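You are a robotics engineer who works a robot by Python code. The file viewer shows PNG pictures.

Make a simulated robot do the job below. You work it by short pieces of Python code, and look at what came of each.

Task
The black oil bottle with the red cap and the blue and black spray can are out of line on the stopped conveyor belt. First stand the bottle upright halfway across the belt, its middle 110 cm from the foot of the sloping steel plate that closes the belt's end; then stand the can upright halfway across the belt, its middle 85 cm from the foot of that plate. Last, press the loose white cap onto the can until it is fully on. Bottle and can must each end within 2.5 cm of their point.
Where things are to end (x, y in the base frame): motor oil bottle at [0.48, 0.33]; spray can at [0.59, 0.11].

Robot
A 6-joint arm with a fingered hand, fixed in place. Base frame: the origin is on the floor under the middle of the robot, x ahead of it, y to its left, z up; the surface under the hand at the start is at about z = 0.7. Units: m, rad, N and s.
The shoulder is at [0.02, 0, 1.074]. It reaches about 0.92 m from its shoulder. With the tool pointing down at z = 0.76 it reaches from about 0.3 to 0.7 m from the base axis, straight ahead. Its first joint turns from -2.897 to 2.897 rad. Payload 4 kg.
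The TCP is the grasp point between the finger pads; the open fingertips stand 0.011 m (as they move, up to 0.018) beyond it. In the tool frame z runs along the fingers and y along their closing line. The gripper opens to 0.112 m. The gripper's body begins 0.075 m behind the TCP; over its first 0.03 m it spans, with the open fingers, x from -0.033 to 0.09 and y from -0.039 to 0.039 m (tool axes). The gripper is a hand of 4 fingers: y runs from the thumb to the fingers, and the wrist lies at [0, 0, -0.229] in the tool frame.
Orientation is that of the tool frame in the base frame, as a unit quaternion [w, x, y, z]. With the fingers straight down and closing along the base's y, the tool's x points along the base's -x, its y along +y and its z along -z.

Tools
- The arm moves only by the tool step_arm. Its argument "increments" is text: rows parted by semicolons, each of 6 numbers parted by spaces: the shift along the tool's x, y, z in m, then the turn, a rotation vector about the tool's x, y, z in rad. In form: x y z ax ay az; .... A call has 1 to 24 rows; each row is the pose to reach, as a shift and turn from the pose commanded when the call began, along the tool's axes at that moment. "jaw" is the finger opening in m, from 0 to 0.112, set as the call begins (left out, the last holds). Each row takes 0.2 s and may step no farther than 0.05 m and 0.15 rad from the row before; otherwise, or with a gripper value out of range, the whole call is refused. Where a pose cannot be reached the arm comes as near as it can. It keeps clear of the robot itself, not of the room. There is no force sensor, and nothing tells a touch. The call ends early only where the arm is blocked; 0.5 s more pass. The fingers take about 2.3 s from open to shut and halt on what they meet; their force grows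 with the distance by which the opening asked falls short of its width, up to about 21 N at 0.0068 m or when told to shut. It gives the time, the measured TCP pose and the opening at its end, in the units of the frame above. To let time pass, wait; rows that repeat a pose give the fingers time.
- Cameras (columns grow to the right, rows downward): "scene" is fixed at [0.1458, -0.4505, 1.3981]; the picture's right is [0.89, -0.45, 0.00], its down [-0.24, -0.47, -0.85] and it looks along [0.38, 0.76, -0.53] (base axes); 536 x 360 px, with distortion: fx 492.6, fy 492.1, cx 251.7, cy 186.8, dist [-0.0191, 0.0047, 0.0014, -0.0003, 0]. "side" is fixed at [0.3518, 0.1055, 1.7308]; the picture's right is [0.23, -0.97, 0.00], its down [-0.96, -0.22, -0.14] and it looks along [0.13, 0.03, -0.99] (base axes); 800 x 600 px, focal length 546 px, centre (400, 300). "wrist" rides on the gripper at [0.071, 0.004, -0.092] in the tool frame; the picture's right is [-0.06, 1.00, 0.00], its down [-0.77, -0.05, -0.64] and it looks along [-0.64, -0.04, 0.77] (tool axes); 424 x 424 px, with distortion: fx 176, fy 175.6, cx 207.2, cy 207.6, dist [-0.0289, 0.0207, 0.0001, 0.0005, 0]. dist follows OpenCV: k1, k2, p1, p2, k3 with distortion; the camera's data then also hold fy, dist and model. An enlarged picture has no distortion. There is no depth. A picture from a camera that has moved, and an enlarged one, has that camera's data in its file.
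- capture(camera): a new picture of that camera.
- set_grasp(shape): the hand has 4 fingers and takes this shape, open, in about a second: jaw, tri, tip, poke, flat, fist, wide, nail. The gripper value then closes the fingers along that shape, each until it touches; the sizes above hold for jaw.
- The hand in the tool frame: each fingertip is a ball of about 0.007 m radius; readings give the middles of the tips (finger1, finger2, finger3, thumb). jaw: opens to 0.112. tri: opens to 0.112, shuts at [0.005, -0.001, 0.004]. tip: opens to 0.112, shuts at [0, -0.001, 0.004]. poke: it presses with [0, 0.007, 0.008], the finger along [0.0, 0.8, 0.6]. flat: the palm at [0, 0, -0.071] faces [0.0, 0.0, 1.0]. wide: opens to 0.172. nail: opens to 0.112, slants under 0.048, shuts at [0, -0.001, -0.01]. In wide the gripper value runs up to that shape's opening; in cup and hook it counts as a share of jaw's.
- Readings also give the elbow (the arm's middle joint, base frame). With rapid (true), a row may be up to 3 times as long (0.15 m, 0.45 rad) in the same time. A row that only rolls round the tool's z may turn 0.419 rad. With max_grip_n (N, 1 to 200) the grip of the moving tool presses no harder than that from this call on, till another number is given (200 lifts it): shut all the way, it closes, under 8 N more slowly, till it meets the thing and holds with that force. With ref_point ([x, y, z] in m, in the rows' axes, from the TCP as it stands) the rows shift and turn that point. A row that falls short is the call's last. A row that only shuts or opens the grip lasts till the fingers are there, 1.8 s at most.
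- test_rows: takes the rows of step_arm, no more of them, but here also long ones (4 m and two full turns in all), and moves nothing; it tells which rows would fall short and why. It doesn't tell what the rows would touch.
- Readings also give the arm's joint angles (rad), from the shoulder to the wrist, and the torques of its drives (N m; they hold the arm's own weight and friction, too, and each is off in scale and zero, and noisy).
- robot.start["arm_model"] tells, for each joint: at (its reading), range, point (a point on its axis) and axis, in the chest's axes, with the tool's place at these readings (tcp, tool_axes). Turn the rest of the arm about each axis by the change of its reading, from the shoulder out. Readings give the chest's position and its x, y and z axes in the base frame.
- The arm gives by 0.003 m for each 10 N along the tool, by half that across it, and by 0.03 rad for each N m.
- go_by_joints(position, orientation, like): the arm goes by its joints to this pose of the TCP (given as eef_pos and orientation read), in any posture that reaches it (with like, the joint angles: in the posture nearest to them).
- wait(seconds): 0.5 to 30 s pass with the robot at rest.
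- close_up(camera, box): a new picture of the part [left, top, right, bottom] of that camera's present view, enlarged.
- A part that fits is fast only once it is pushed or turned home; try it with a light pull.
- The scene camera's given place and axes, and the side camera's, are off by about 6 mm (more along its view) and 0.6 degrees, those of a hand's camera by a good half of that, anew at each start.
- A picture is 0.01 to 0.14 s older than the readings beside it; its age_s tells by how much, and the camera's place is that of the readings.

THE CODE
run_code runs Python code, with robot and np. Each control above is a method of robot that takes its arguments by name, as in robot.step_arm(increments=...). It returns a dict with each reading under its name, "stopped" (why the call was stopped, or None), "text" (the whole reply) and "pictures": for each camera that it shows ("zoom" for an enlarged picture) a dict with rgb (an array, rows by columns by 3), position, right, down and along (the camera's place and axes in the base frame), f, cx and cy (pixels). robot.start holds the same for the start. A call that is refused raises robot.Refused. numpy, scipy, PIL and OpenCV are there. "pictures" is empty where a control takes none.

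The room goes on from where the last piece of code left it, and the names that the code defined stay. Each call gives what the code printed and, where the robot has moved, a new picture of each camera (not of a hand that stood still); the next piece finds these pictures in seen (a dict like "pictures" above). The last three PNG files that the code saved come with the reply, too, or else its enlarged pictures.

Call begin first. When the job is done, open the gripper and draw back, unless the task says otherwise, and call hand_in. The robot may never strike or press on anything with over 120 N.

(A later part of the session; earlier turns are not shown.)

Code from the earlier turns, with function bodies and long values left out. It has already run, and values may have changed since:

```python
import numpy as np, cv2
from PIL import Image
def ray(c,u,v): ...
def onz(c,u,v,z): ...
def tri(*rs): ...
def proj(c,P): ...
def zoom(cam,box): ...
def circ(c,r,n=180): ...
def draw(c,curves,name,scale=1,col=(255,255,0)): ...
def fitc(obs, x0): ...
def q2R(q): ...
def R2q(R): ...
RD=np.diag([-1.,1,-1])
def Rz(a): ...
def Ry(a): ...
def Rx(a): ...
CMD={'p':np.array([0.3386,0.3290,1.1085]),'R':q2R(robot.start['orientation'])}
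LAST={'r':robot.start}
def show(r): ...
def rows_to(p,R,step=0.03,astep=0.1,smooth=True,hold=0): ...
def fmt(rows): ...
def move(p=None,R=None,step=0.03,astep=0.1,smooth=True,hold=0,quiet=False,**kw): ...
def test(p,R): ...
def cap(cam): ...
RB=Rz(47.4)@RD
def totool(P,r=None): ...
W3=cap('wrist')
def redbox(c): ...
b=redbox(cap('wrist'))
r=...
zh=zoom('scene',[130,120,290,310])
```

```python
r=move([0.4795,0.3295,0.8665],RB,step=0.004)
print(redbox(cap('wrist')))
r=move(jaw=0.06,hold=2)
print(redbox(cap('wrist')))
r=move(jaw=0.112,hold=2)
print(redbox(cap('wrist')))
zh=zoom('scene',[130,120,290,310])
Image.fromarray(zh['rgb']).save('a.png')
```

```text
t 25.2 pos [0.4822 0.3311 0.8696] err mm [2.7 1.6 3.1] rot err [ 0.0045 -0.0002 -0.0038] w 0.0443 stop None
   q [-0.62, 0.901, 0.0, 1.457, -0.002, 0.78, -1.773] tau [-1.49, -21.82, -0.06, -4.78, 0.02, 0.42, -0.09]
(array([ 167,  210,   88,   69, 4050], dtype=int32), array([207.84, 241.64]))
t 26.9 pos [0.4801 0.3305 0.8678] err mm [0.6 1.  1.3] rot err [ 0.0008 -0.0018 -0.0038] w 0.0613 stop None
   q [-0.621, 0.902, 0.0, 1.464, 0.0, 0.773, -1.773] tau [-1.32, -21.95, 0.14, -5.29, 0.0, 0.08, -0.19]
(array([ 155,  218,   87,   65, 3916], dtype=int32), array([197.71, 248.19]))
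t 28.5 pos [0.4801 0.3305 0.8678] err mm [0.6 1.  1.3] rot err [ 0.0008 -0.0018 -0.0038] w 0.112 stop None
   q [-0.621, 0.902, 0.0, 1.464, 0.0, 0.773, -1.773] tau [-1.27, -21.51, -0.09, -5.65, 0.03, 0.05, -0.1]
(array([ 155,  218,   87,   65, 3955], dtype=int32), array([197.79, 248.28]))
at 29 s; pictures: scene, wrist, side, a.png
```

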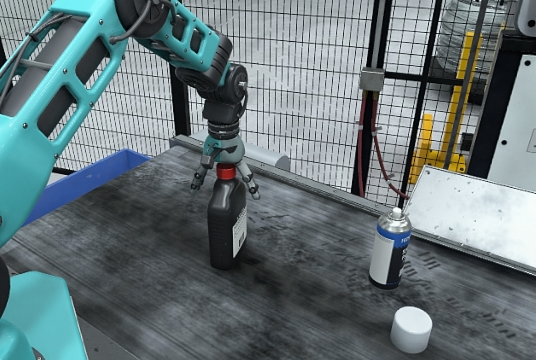

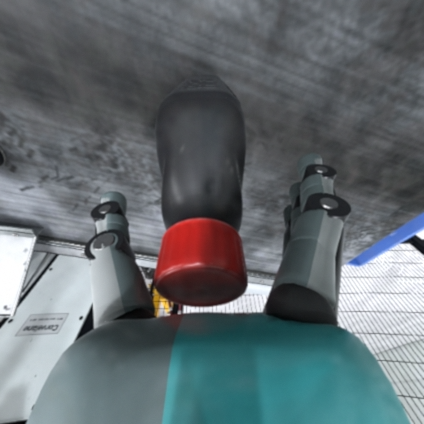

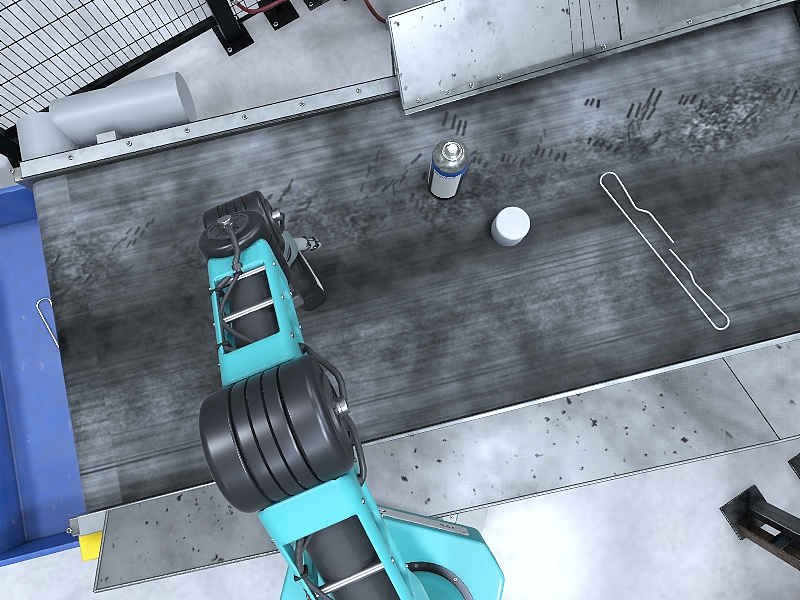

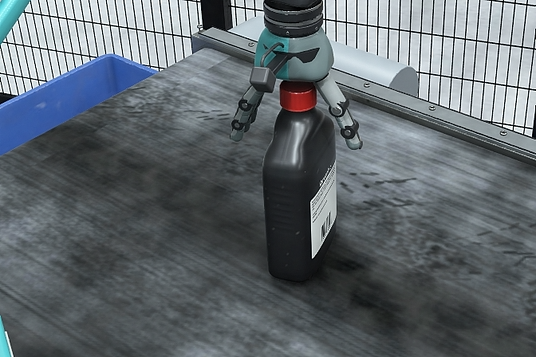

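```python
r=move([0.482,0.327,1.02],RB,step=0.03)
RC=Rz(8.3)@Ry(-35)@RD
CAN0=np.array([0.7365,0.105,0.815])
pre=CAN0-0.15*RC[:,2]
print(pre)
test([pre[0],pre[1],1.02],RC)
r=move([pre[0]-0.03,pre[1],1.02],RC,step=0.04)
r=move(pre,RC,step=0.03)
test(CAN0,RC)
W4=cap('wrist')
a=zoom('side',[230,220,350,330]);b=zoom('scene',[180,150,280,280])
Image.fromarray(a['rgb']).save('a.png');Image.fromarray(b['rgb']).save('b.png')
zs_bot2,zc_bot2=a,b
print(tri(ray(a,*redbox(a)[1]),ray(b,*redbox(b)[1])))
```

```text
t 30.5 pos [0.4824 0.3272 1.0219] err mm [0.4 0.2 1.9] rot err [ 0.0034 -0.0029 -0.0038] w 0.1119 stop None
   q [-0.616, 0.698, 0.0, 1.319, -0.002, 1.121, -1.778] tau [-0.79, -20.03, 0.21, -5.88, 0.02, 0.05, -0.09]
[0.6513647  0.0925801  0.93787281]
every row is in reach
fingertips at the last pose, as now bent (base frame): [[0.63, 0.153, 1.006], [0.646, 0.156, 1.017], [0.661, 0.158, 1.028], [0.663, 0.03, 1.019]]
t 33.7 pos [0.622  0.0923 1.0228] err mm [ 0.6 -0.3  2.8] rot err [-0.0035  0.002  -0.0012] w 0.1119 stop None
   q [-0.157, 0.539, 0.0, 1.78, 0.01, 0.215, -1.564] tau [-0.45, -17.3, 0.19, -5.94, 0.15, -0.52, -0.09]
t 35.1 pos [0.6509 0.0932 0.9404] err mm [-0.5  0.6  2.5] rot err [-0.0035  0.002  -0.0012] w 0.1119 stop None
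   q [-0.148, 0.735, 0.0, 1.721, 0.005, 0.079, -1.571] tau [-0.72, -20.2, -0.55, -5.04, -0.16, -0.54, -0.1]
every row is in reach
fingertips at the last pose, as now bent (base frame): [[0.716, 0.165, 0.801], [0.731, 0.168, 0.812], [0.746, 0.17, 0.823], [0.748, 0.042, 0.814]]
(array([0.48278723, 0.32799351, 0.90711561]), [0.00025812837417575184, 0.00025812837417580134])
at 35 s; pictures: scene, wrist, side, a.png, b.png
```

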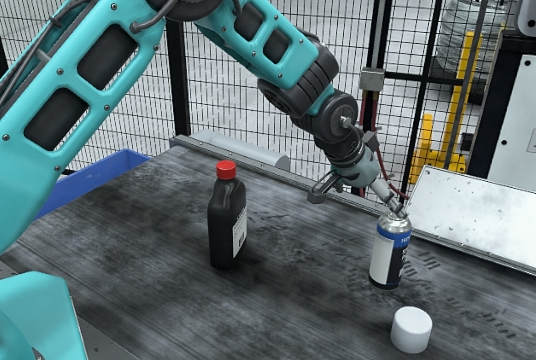

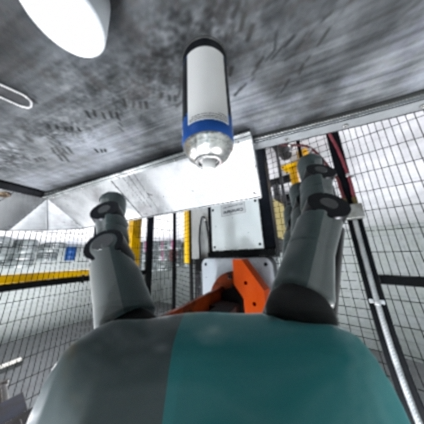

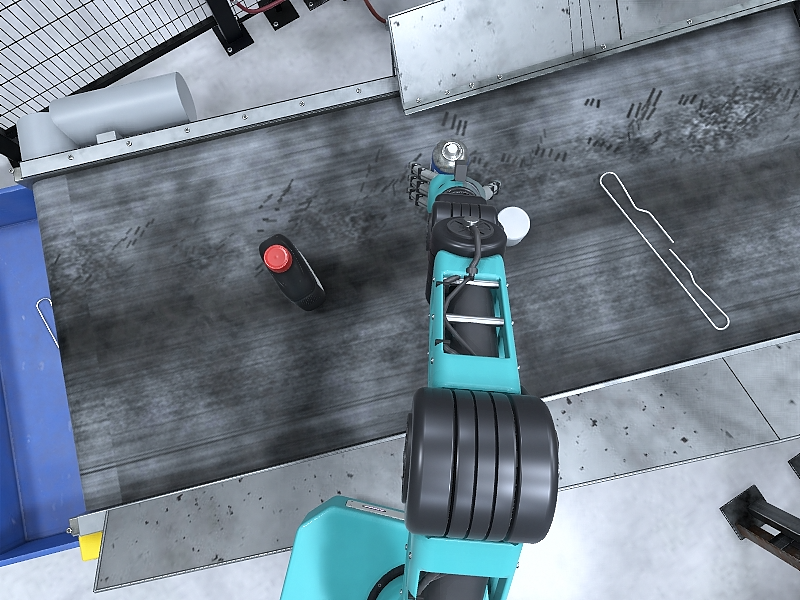

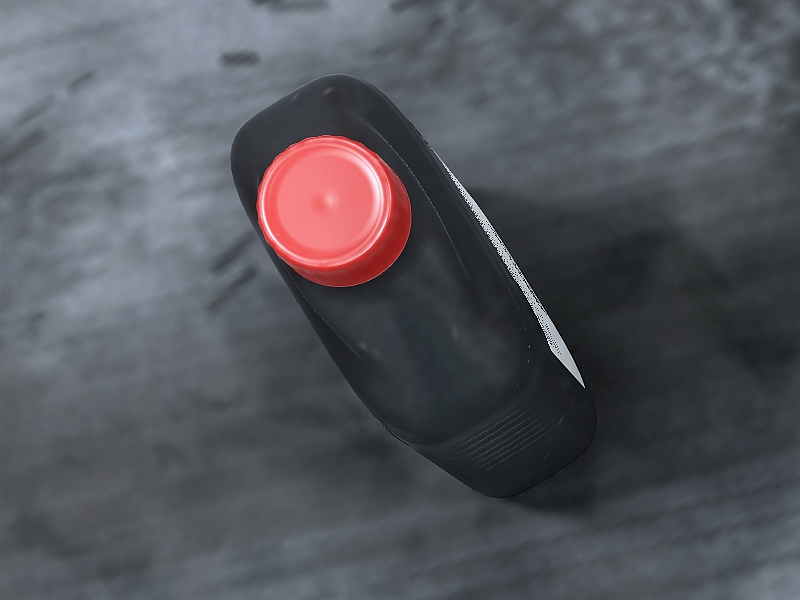

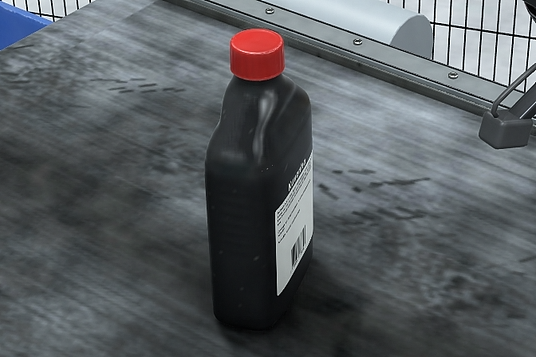

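```python
zw4=zoom('wrist',[135,30,280,175])
def cancurves(x,y,z0): return [circ([x,y,z0],0.033),circ([x,y,z0+0.146],0.0325),circ([x,y,z0+0.180],0.007)]
draw(zw4,cancurves(0.7365,0.105,0.697),'a.png',2)
RC=Rz(8.3)@Ry(-20)@RD
CAN0=np.array([0.7365,0.105,0.82])
pre=CAN0-0.10*RC[:,2]
test(pre,RC);test(CAN0,RC)
r=move(pre,RC,step=0.02,astep=0.07)
W5=cap('wrist');zw5=zoom('wrist',[115,50,305,240])
draw(zw5,cancurves(0.7365,0.105,0.697),'b.png',2)
```

```text
every row is in reach
fingertips at the last pose, as now bent (base frame): [[0.678, 0.16, 0.904], [0.696, 0.163, 0.911], [0.714, 0.165, 0.917], [0.714, 0.037, 0.913]]
every row is in reach
fingertips at the last pose, as now bent (base frame): [[0.712, 0.165, 0.81], [0.73, 0.168, 0.817], [0.748, 0.17, 0.823], [0.748, 0.042, 0.819]]
t 36.9 pos [0.7023 0.0995 0.9153] err mm [-0.4 -0.6  1.3] rot err [-0.001   0.0002 -0.0007] w 0.1119 stop None
   q [-0.147, 0.958, 0.0, 1.201, 0.002, 0.632, -1.573] tau [-1.25, -23.49, 0.99, -6.43, 0.02, -0.28, -0.13]
at 37 s; pictures: scene, wrist, side, a.png, b.png
```

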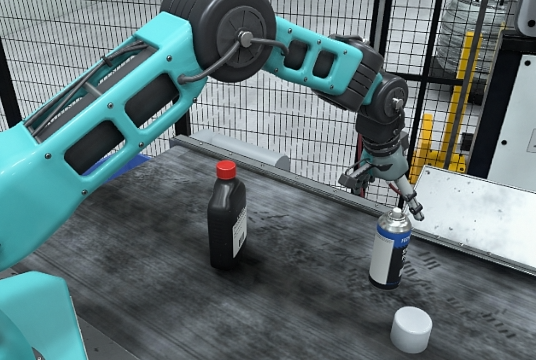

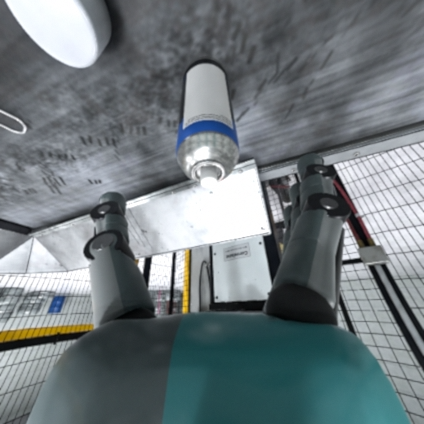

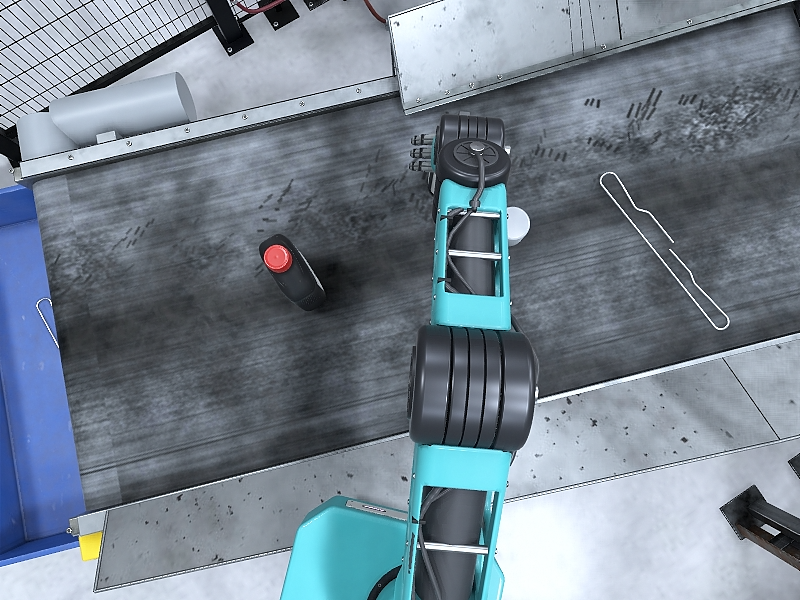

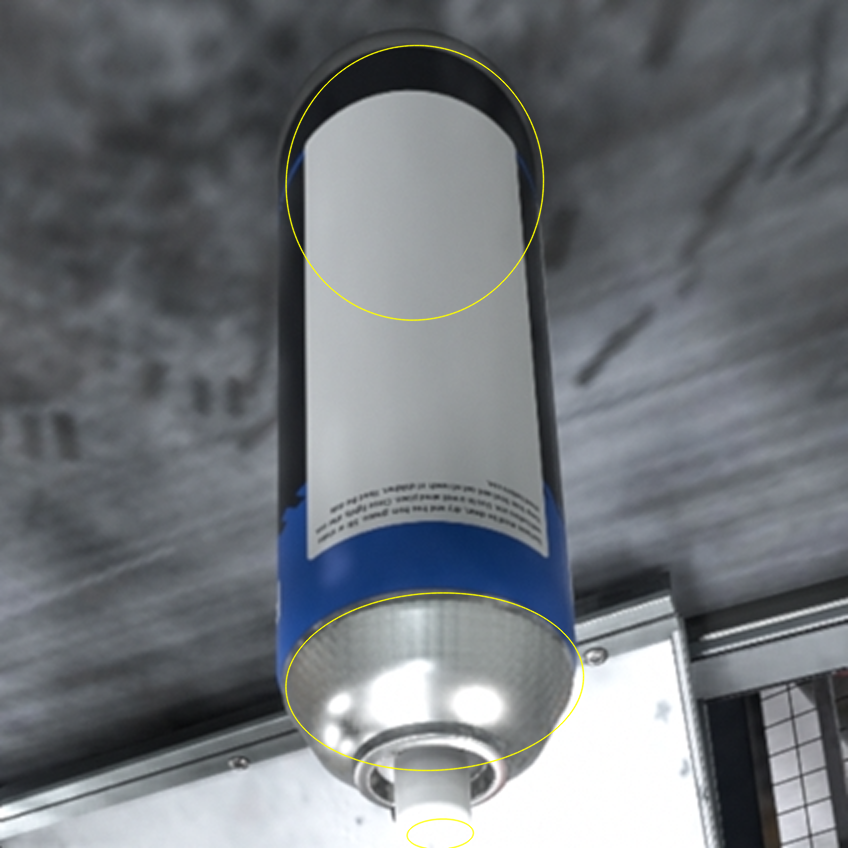

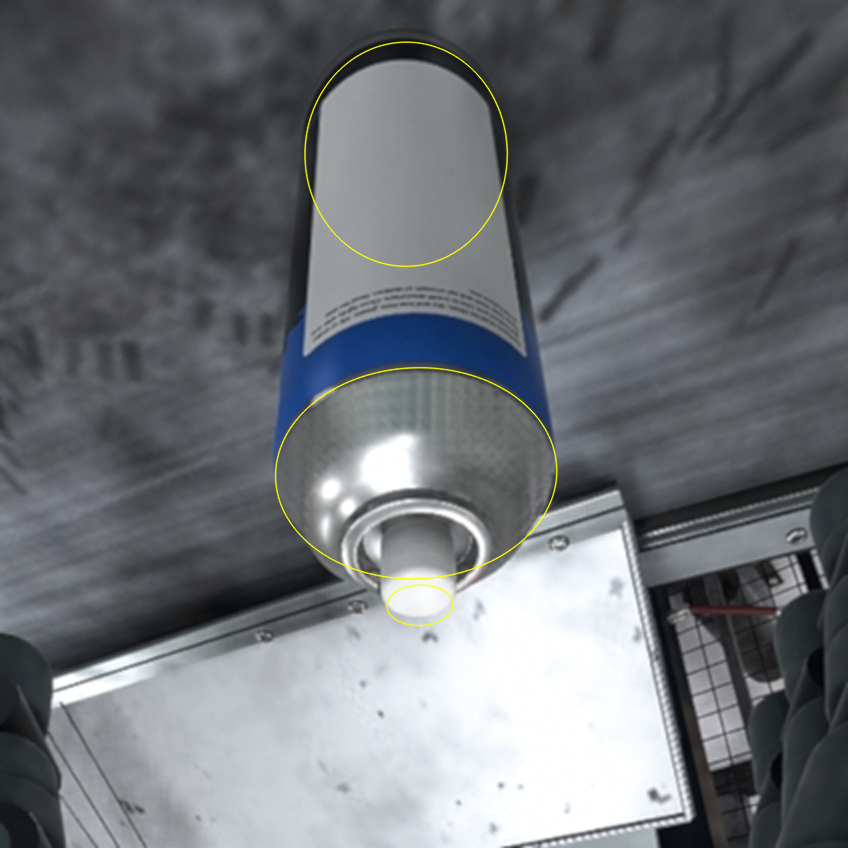

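```python
CAN0=np.array([0.7355,0.1048,0.818])
r=move(CAN0,RC,step=0.018)
W6=cap('wrist')
draw(W6,cancurves(0.7355,0.1048,0.696),'b.png',2)
Image.fromarray(zoom('scene',[330,170,460,300])['rgb']).save('a.png')
```

```text
t 39.0 pos [0.7349 0.1045 0.8202] err mm [-0.6 -0.3  2.2] rot err [-0.001   0.0002 -0.0007] w 0.1119 stop None
   q [-0.147, 1.206, 0.0, 0.976, 0.002, 0.611, -1.573] tau [-0.18, -24.43, 0.2, -6.22, -0.02, -0.41, -0.16]
at 39 s; pictures: scene, wrist, side, b.png, a.png
```

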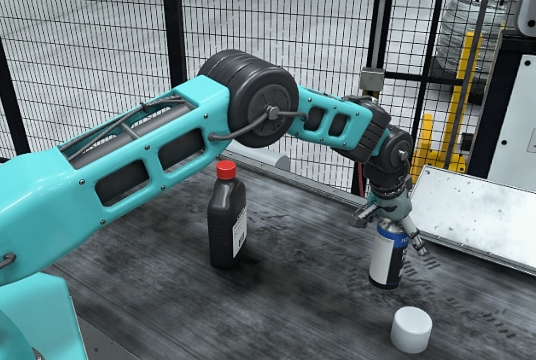

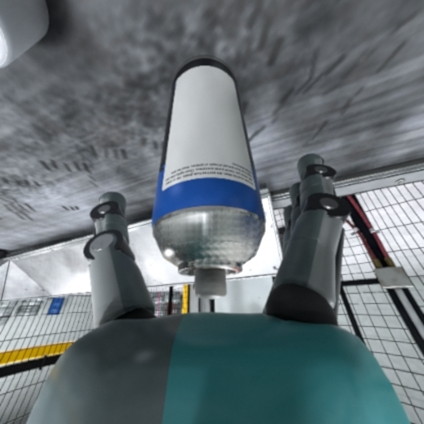

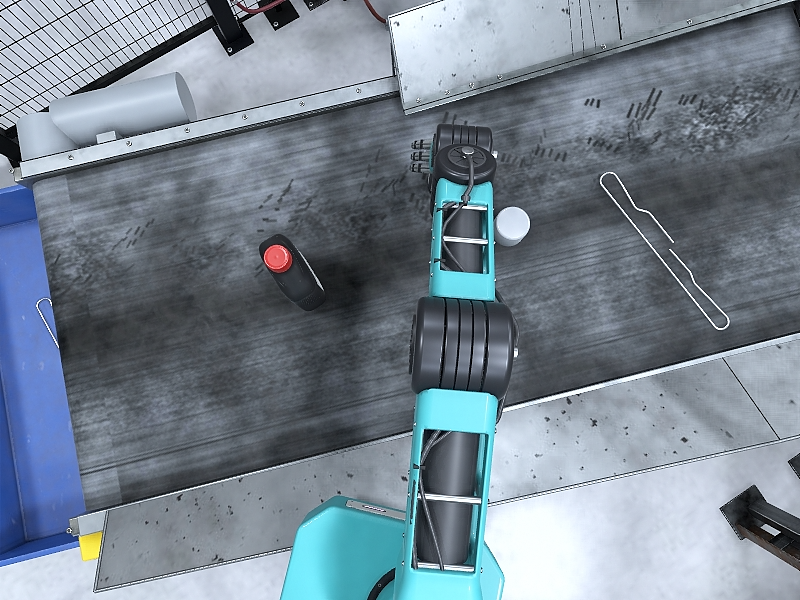

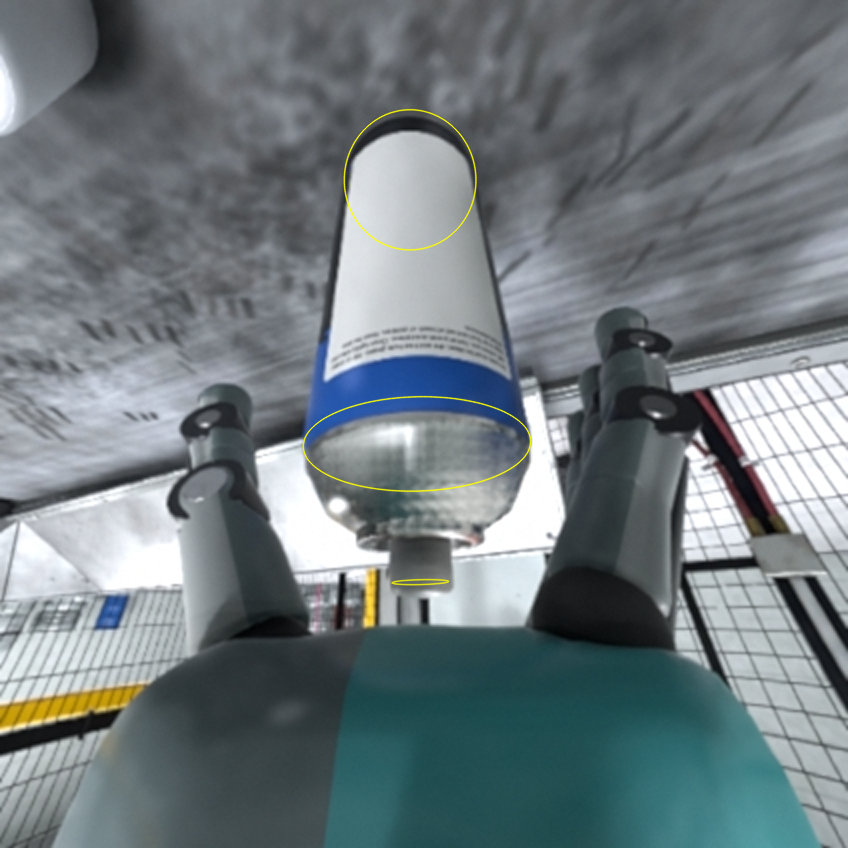

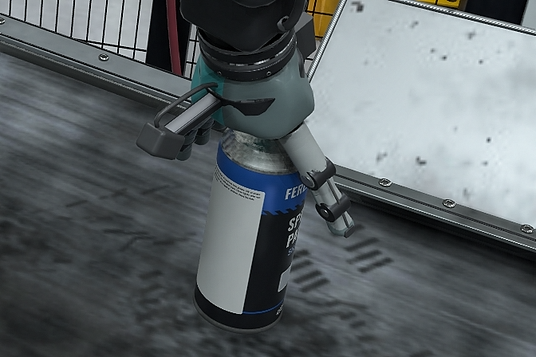

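```python
r=move(jaw=0.075,hold=1)
r=move(jaw=0.0,hold=2)
r=robot.wait(seconds=0.7);show(r);LAST['r']=r;print(r['fingertips'])
W7=cap('wrist')
draw(W7,cancurves(0.7355,0.1048,0.699),'b.png',2)
Image.fromarray(zoom('scene',[330,170,460,300])['rgb']).save('a.png')
```

```text
t 40.8 pos [0.7348 0.1043 0.8202] err mm [-0.7 -0.5  2.2] rot err [-0.0008 -0.0037 -0.0007] w 0.074 stop None
   q [-0.145, 1.206, 0.0, 0.976, 0.002, 0.609, -1.573] tau [-0.77, -24.83, 0.1, -5.97, 0.04, -0.3, -0.03]
t 42.7 pos [0.735  0.1041 0.82  ] err mm [-0.5 -0.7  2. ] rot err [-0.0014  0.0002  0.0013] w 0.0555 stop None
   q [-0.145, 1.206, 0.0, 0.974, 0.002, 0.611, -1.571] tau [-1.46, -25.08, -0.08, -6.49, -0.06, -0.12, -0.12]
t 43.4 pos [0.7351 0.1041 0.82  ] err mm [-0.4 -0.7  2. ] rot err [0.0006 0.0003 0.0016] w 0.0552 stop None
   q [-0.145, 1.208, 0.0, 0.974, 0.0, 0.613, -1.573] tau [-0.92, -25.02, 0.04, -5.51, 0.03, -0.15, -0.09]
[[0.0192, 0.0359, 0.0036], [0.0005, 0.038, 0.0046], [-0.0194, 0.0308, 0.0038], [0.0003, -0.0351, 0.0025]]
at 43 s; pictures: scene, wrist, side, b.png, a.png
```

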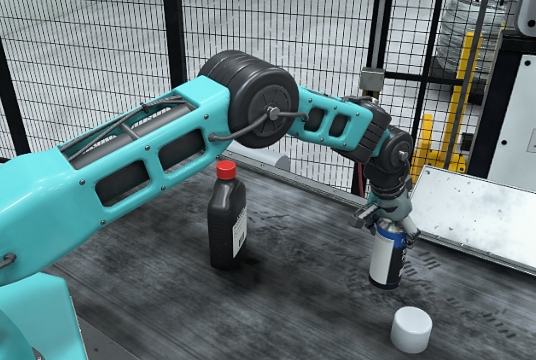

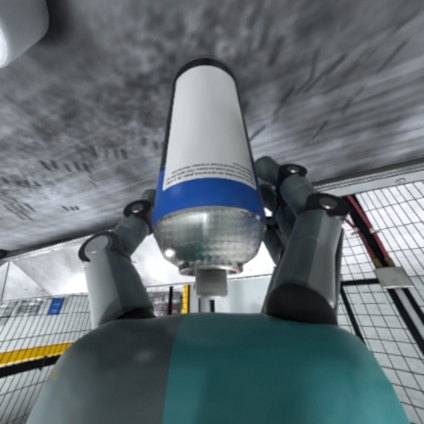

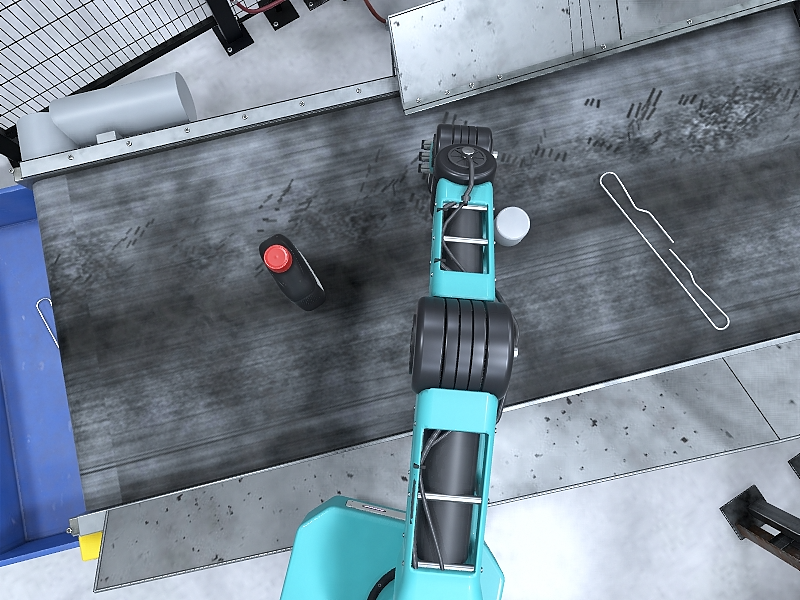

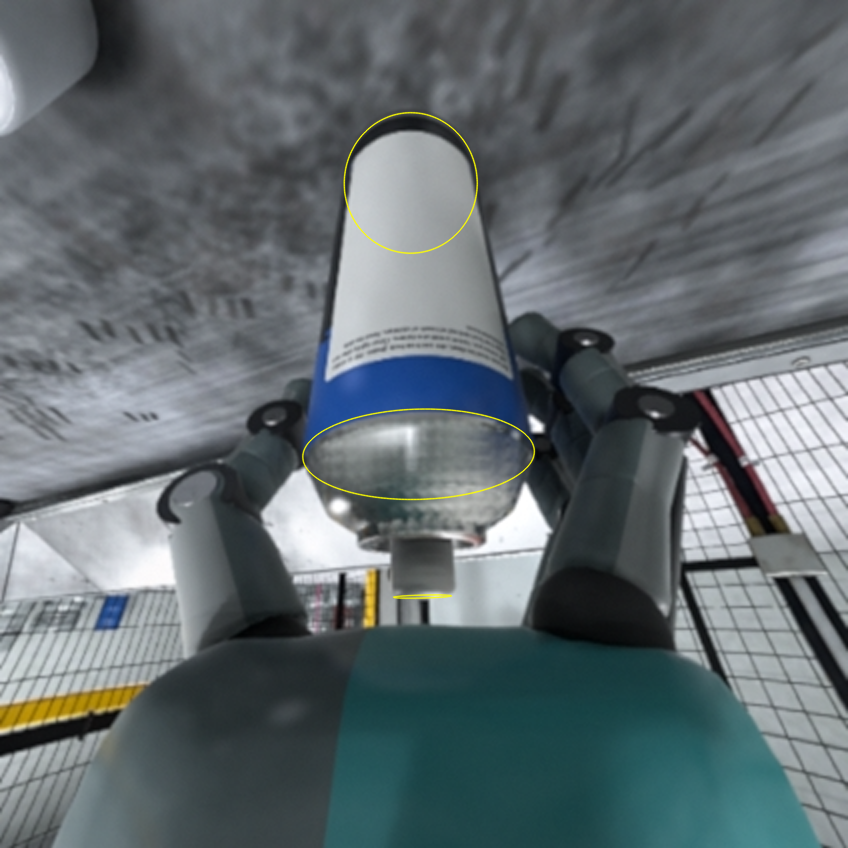

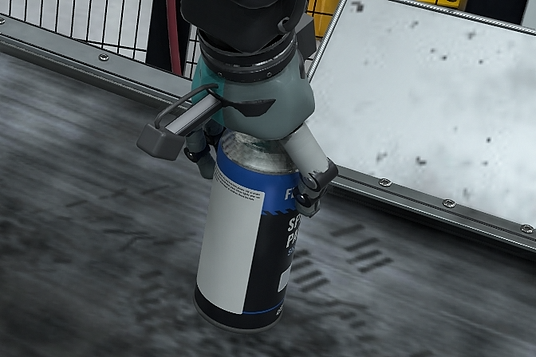

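```python
r=move(CAN0+[0,0,0.02],RC,step=0.006)
print(r['fingertips'])
W8=cap('wrist')
draw(W8,cancurves(0.7355,0.1048,0.719),'b.png',2)
Image.fromarray(zoom('scene',[330,170,460,300])['rgb']).save('a.png')
```

```text
t 44.8 pos [0.7367 0.105  0.8408] err mm [1.2 0.2 2.8] rot err [-0.0012 -0.0018  0.0013] w 0.0552 stop None
   q [-0.147, 1.18, 0.0, 0.969, 0.002, 0.642, -1.573] tau [-1.0, -27.14, 0.75, -7.21, -0.04, -0.64, -0.06]
[[0.0192, 0.0359, 0.0036], [0.0005, 0.038, 0.0046], [-0.0194, 0.0308, 0.0038], [0.0003, -0.0351, 0.0025]]
at 45 s; pictures: scene, wrist, side, b.png, a.png
```

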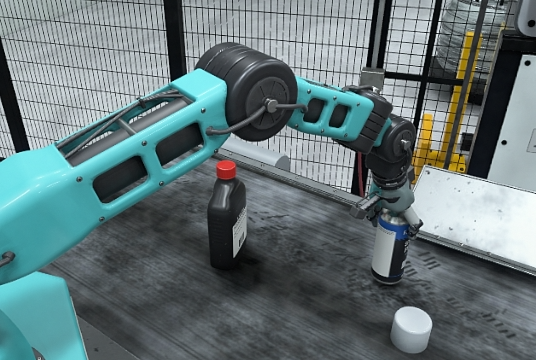

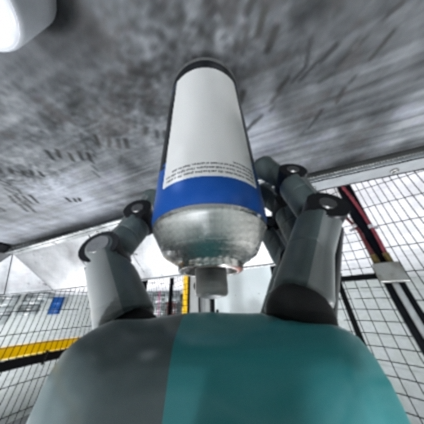

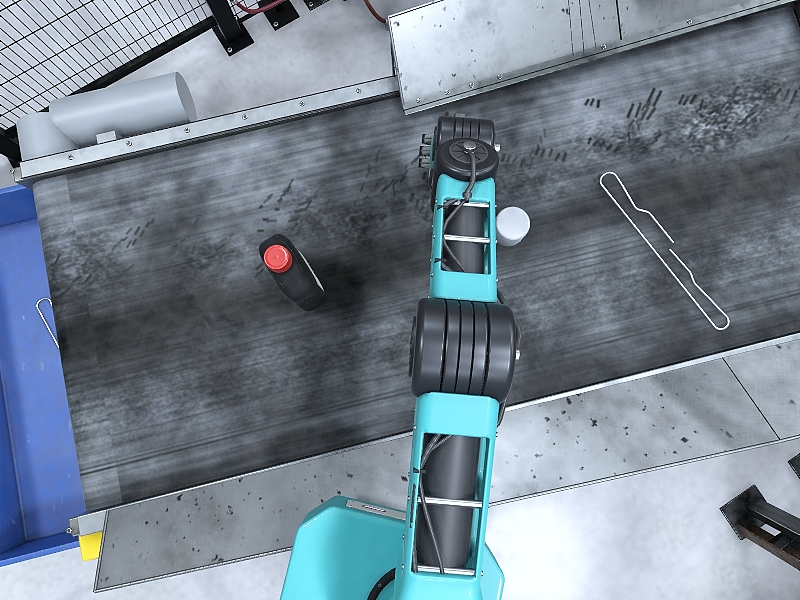

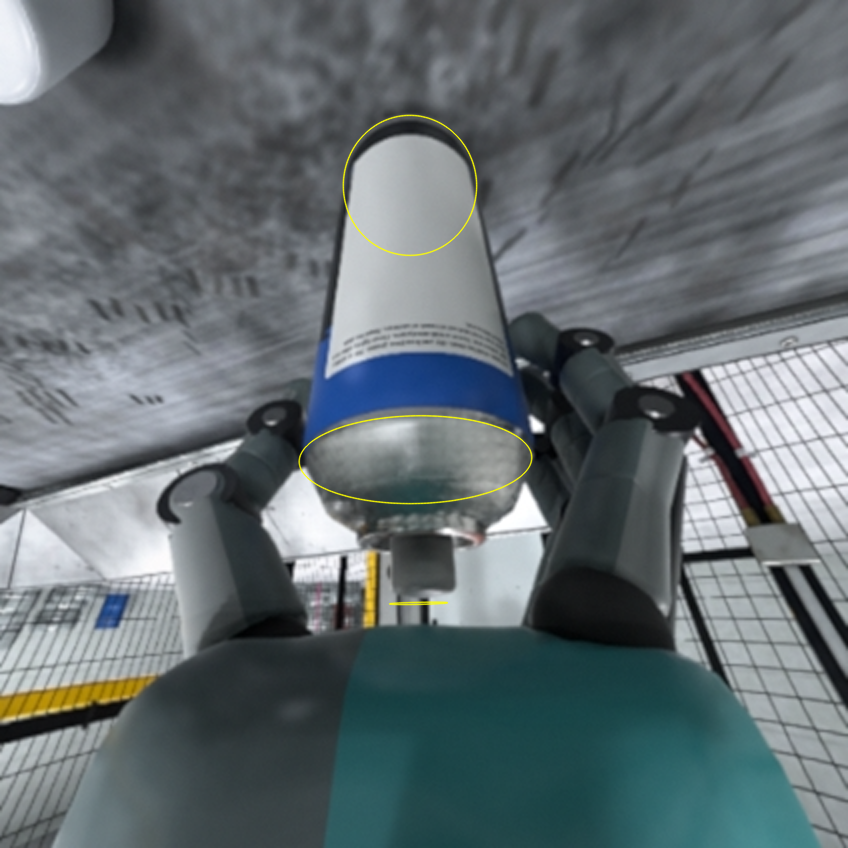

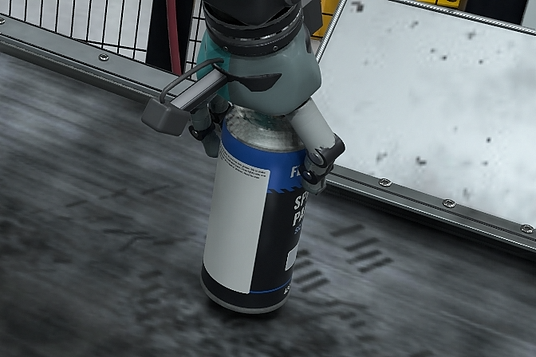

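```python
RC2=Rz(10.9)@Ry(-19.5)@RD
r=move([0.5895,0.110,0.838],RC2,step=0.015)
for z in (0.824,0.820,0.8175):
    r=move([0.5895,0.110,z],RC2,step=0.006)
W9=cap('wrist')
draw(W9,cancurves(0.59,0.11,0.698),'b.png',2)
Image.fromarray(zoom('scene',[270,190,400,330])['rgb']).save('a.png')
```

```text
t 48.1 pos [0.5895 0.1091 0.8399] err mm [ 0.  -0.9  1.9] rot err [ 0.0001 -0.0008 -0.0012] w 0.0552 stop None
   q [-0.19, 0.866, 0.0, 1.751, 0.0, 0.185, -1.569] tau [-0.61, -22.86, 0.03, -5.41, -0.07, -0.46, -0.12]
t 49.3 pos [0.5909 0.1092 0.8252] err mm [ 1.4 -0.8  1.2] rot err [ 0.0001 -0.0008 -0.0012] w 0.0552 stop None
   q [-0.19, 0.897, 0.0, 1.744, 0.0, 0.161, -1.569] tau [-0.96, -22.81, -0.01, -5.42, -0.03, -0.7, -0.08]
t 50.0 pos [0.5895 0.11   0.8223] err mm [0.  0.  2.3] rot err [ 0.0001 -0.0008 -0.0012] w 0.0552 stop None
   q [-0.192, 0.906, 0.0, 1.742, 0.0, 0.155, -1.569] tau [-0.55, -23.38, 0.04, -4.89, -0.14, -0.4, -0.08]
t 50.4 pos [0.5917 0.1109 0.8209] err mm [2.2 0.9 3.4] rot err [ 0.0001 -0.0008 -0.0012] w 0.0552 stop None
   q [-0.192, 0.908, 0.0, 1.738, 0.0, 0.154, -1.569] tau [-0.73, -19.83, 0.09, -4.31, -0.03, -0.04, -0.09]
at 50 s; pictures: scene, wrist, side, b.png, a.png
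```

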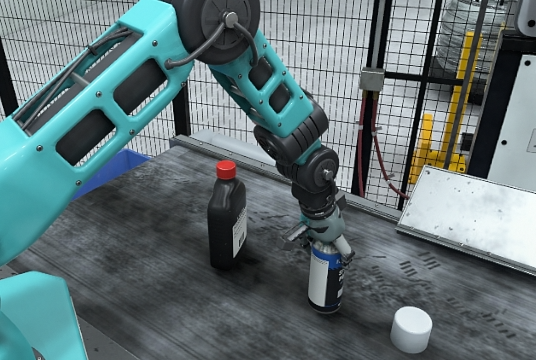

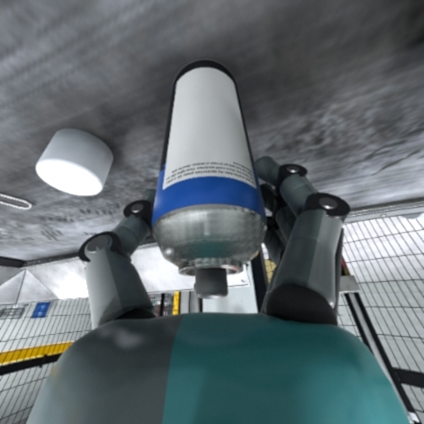

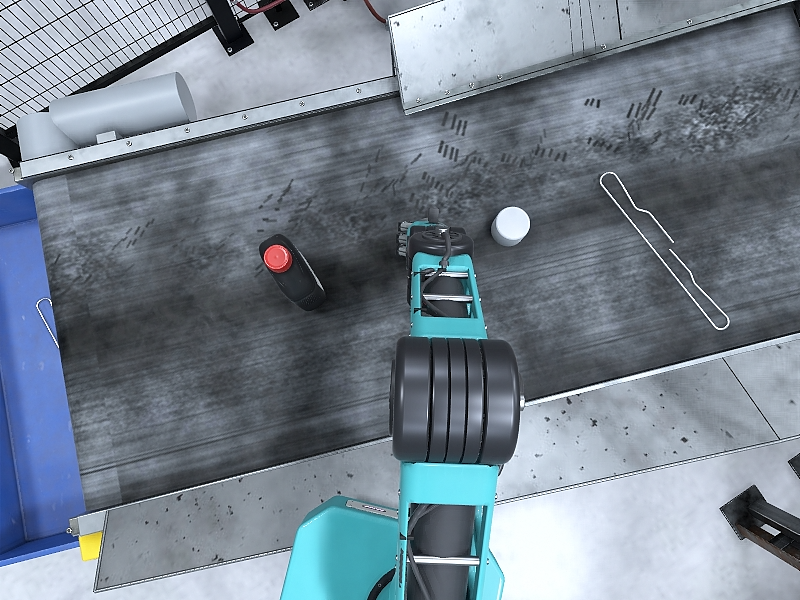

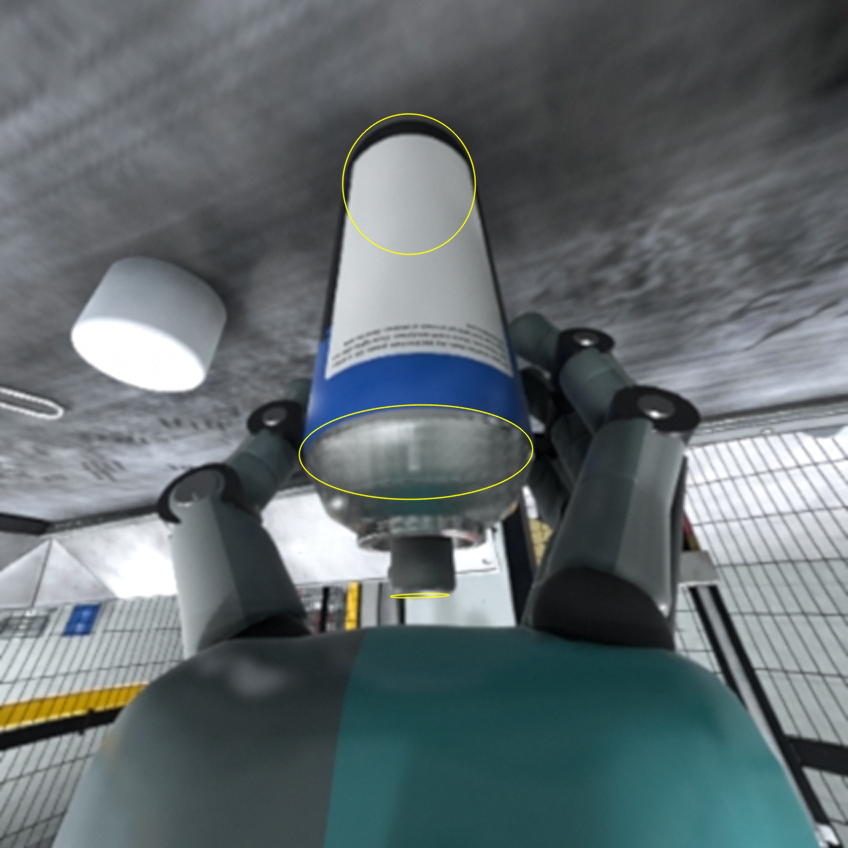

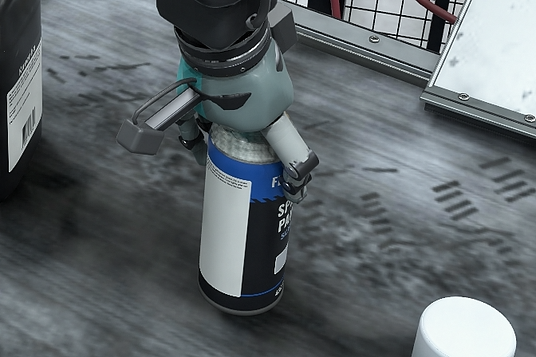

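```python
r=move(jaw=0.075,hold=2)
r=move(jaw=0.112,hold=2)
W10=cap('wrist')
draw(W10,cancurves(0.592,0.11,0.698),'b.png',2)
r=move(CMD['p']-0.12*RC2[:,2],RC2,step=0.02)
W11=cap('wrist')
Image.fromarray(zoom('scene',[270,190,400,330])['rgb']).save('a.png')
```

```text
t 52.2 pos [0.5899 0.1106 0.819 ] err mm [0.4 0.6 1.5] rot err [-0.0001  0.0011 -0.0012] w 0.0765 stop None
   q [-0.192, 0.911, 0.0, 1.74, 0.0, 0.15, -1.567] tau [-1.0, -20.81, 0.37, -3.69, -0.01, -0.26, -0.09]
t 53.8 pos [0.5899 0.1106 0.8189] err mm [0.4 0.6 1.4] rot err [-0.0001  0.0011 -0.0012] w 0.1117 stop None
   q [-0.192, 0.911, 0.0, 1.74, 0.0, 0.15, -1.567] tau [-1.01, -20.39, -0.22, -3.94, 0.03, -0.2, -0.06]
t 56.3 pos [0.5522 0.103  0.9326] err mm [2.  0.6 2. ] rot err [-0.0001  0.0011 -0.0012] w 0.1117 stop None
   q [-0.192, 0.621, 0.0, 1.885, 0.0, 0.295, -1.569] tau [-0.47, -18.27, 0.33, -5.07, 0.16, -0.18, -0.09]
at 56 s; pictures: scene, wrist, side, b.png, a.png
```

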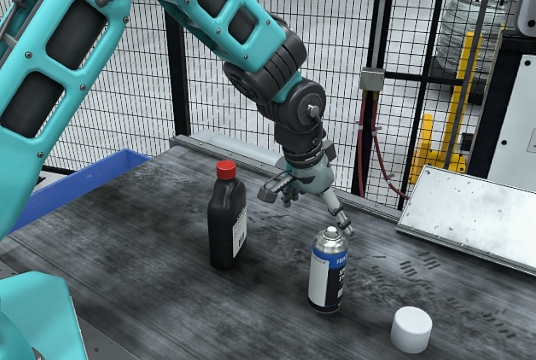

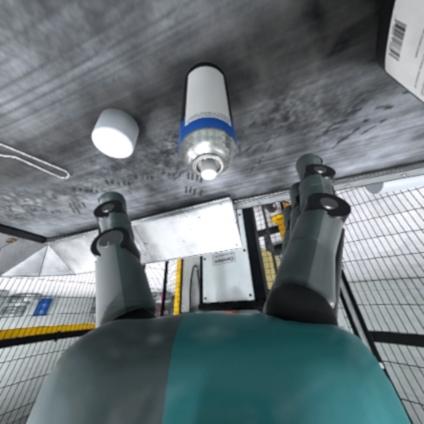

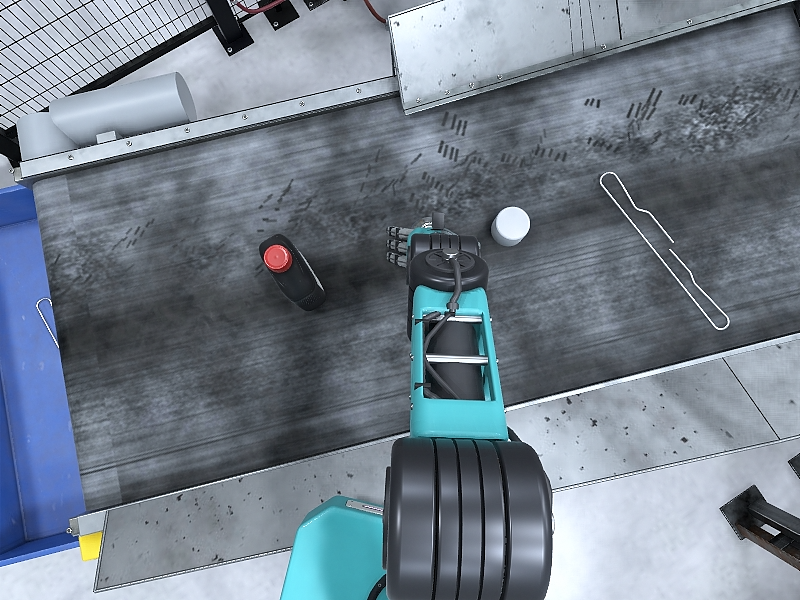

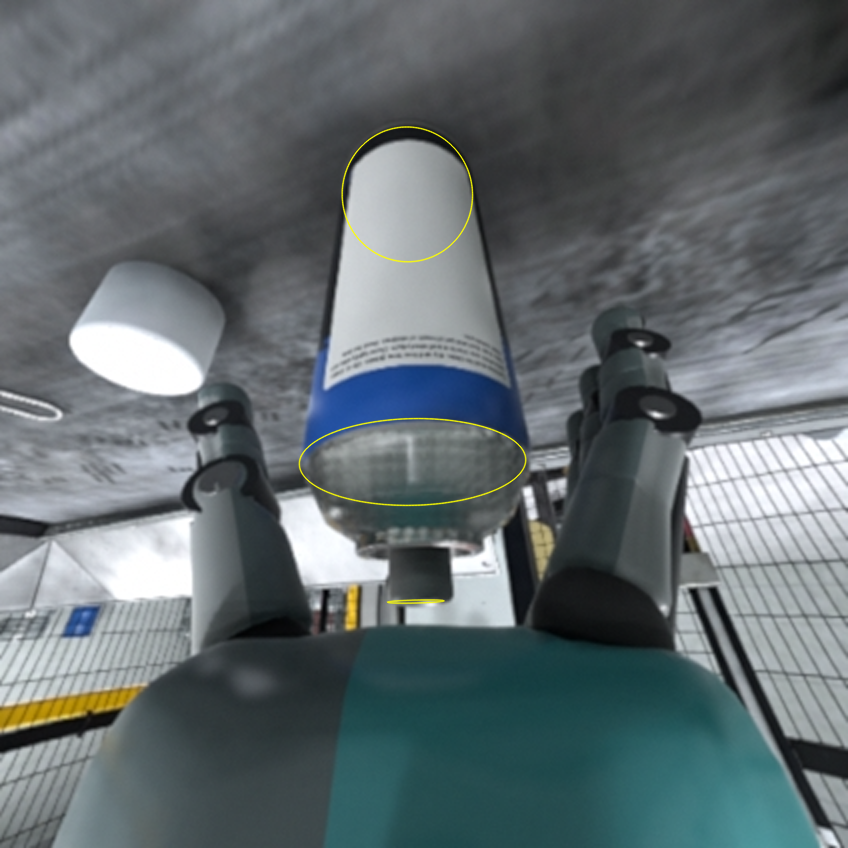

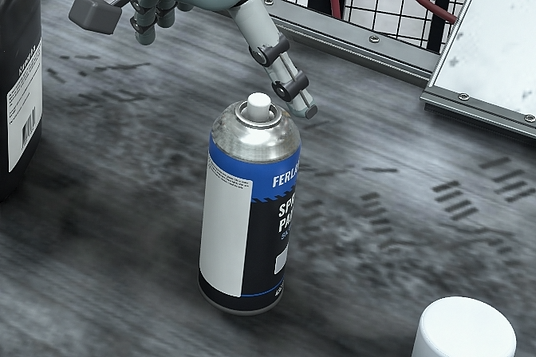

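```python
RK=Rz(-3)@RD
r=move([0.55,0.10,0.97],RC2,step=0.03)
test([0.675,-0.036,0.72],RK);test([0.675,-0.036,0.85],RK);test([0.66,-0.036,0.96],RK)
r=move([0.64,-0.036,0.96],RK,step=0.035)
r=move([0.675,-0.036,0.83],RK,step=0.03)
W12=cap('wrist');zw12=zoom('wrist',[147,80,267,200])
def capcurves(x,y,z0): return [circ([x,y,z0],0.0331),circ([x,y,z0+0.047],0.0328)]
draw(zw12,capcurves(0.675,-0.036,0.698),'a.png',2)
zs_can3=zoom('side',[380,200,480,300]);zc_can3=zoom('scene',[280,215,380,320])
Image.fromarray(zs_can3['rgb']).save('b.png');Image.fromarray(zc_can3['rgb']).save('c.png')
```

```text
t 57.0 pos [0.5512 0.0999 0.9748] err mm [ 1.2 -0.1  4.8] rot err [-0.0001  0.0011 -0.0012] w 0.1117 stop None
   q [-0.185, 0.546, 0.0, 1.855, -0.002, 0.4, -1.574] tau [-0.5, -16.76, 0.13, -5.72, -0.12, -0.12, -0.1]
every row is in reach
fingertips at the last pose, as now bent (base frame): [[0.66, 0.027, 0.717], [0.679, 0.027, 0.717], [0.698, 0.026, 0.717], [0.673, -0.1, 0.719]]
every row is in reach
fingertips at the last pose, as now bent (base frame): [[0.66, 0.027, 0.847], [0.679, 0.027, 0.847], [0.698, 0.026, 0.847], [0.673, -0.1, 0.849]]
every row is in reach
fingertips at the last pose, as now bent (base frame): [[0.645, 0.027, 0.957], [0.664, 0.027, 0.957], [0.683, 0.026, 0.957], [0.658, -0.1, 0.959]]
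t 59.1 pos [ 0.6394 -0.0344  0.9635] err mm [-0.6  1.6  3.5] rot err [ 0.0021  0.0019 -0.0016] w 0.1117 stop None
   q [0.056, 0.913, 0.0, 1.084, -0.003, 1.147, -1.569] tau [-0.59, -23.62, 0.04, -6.37, 0.11, 0.04, -0.12]
t 61.0 pos [ 0.6761 -0.0338  0.8315] err mm [1.1 2.2 1.5] rot err [ 0.002  -0.0001 -0.0016] w 0.1117 stop None
   q [0.052, 1.21, 0.0, 0.876, -0.002, 1.056, -1.567] tau [-0.6, -24.89, 0.37, -5.74, -0.05, -0.08, -0.03]
at 61 s; pictures: scene, wrist, side, a.png, b.png, c.png
```

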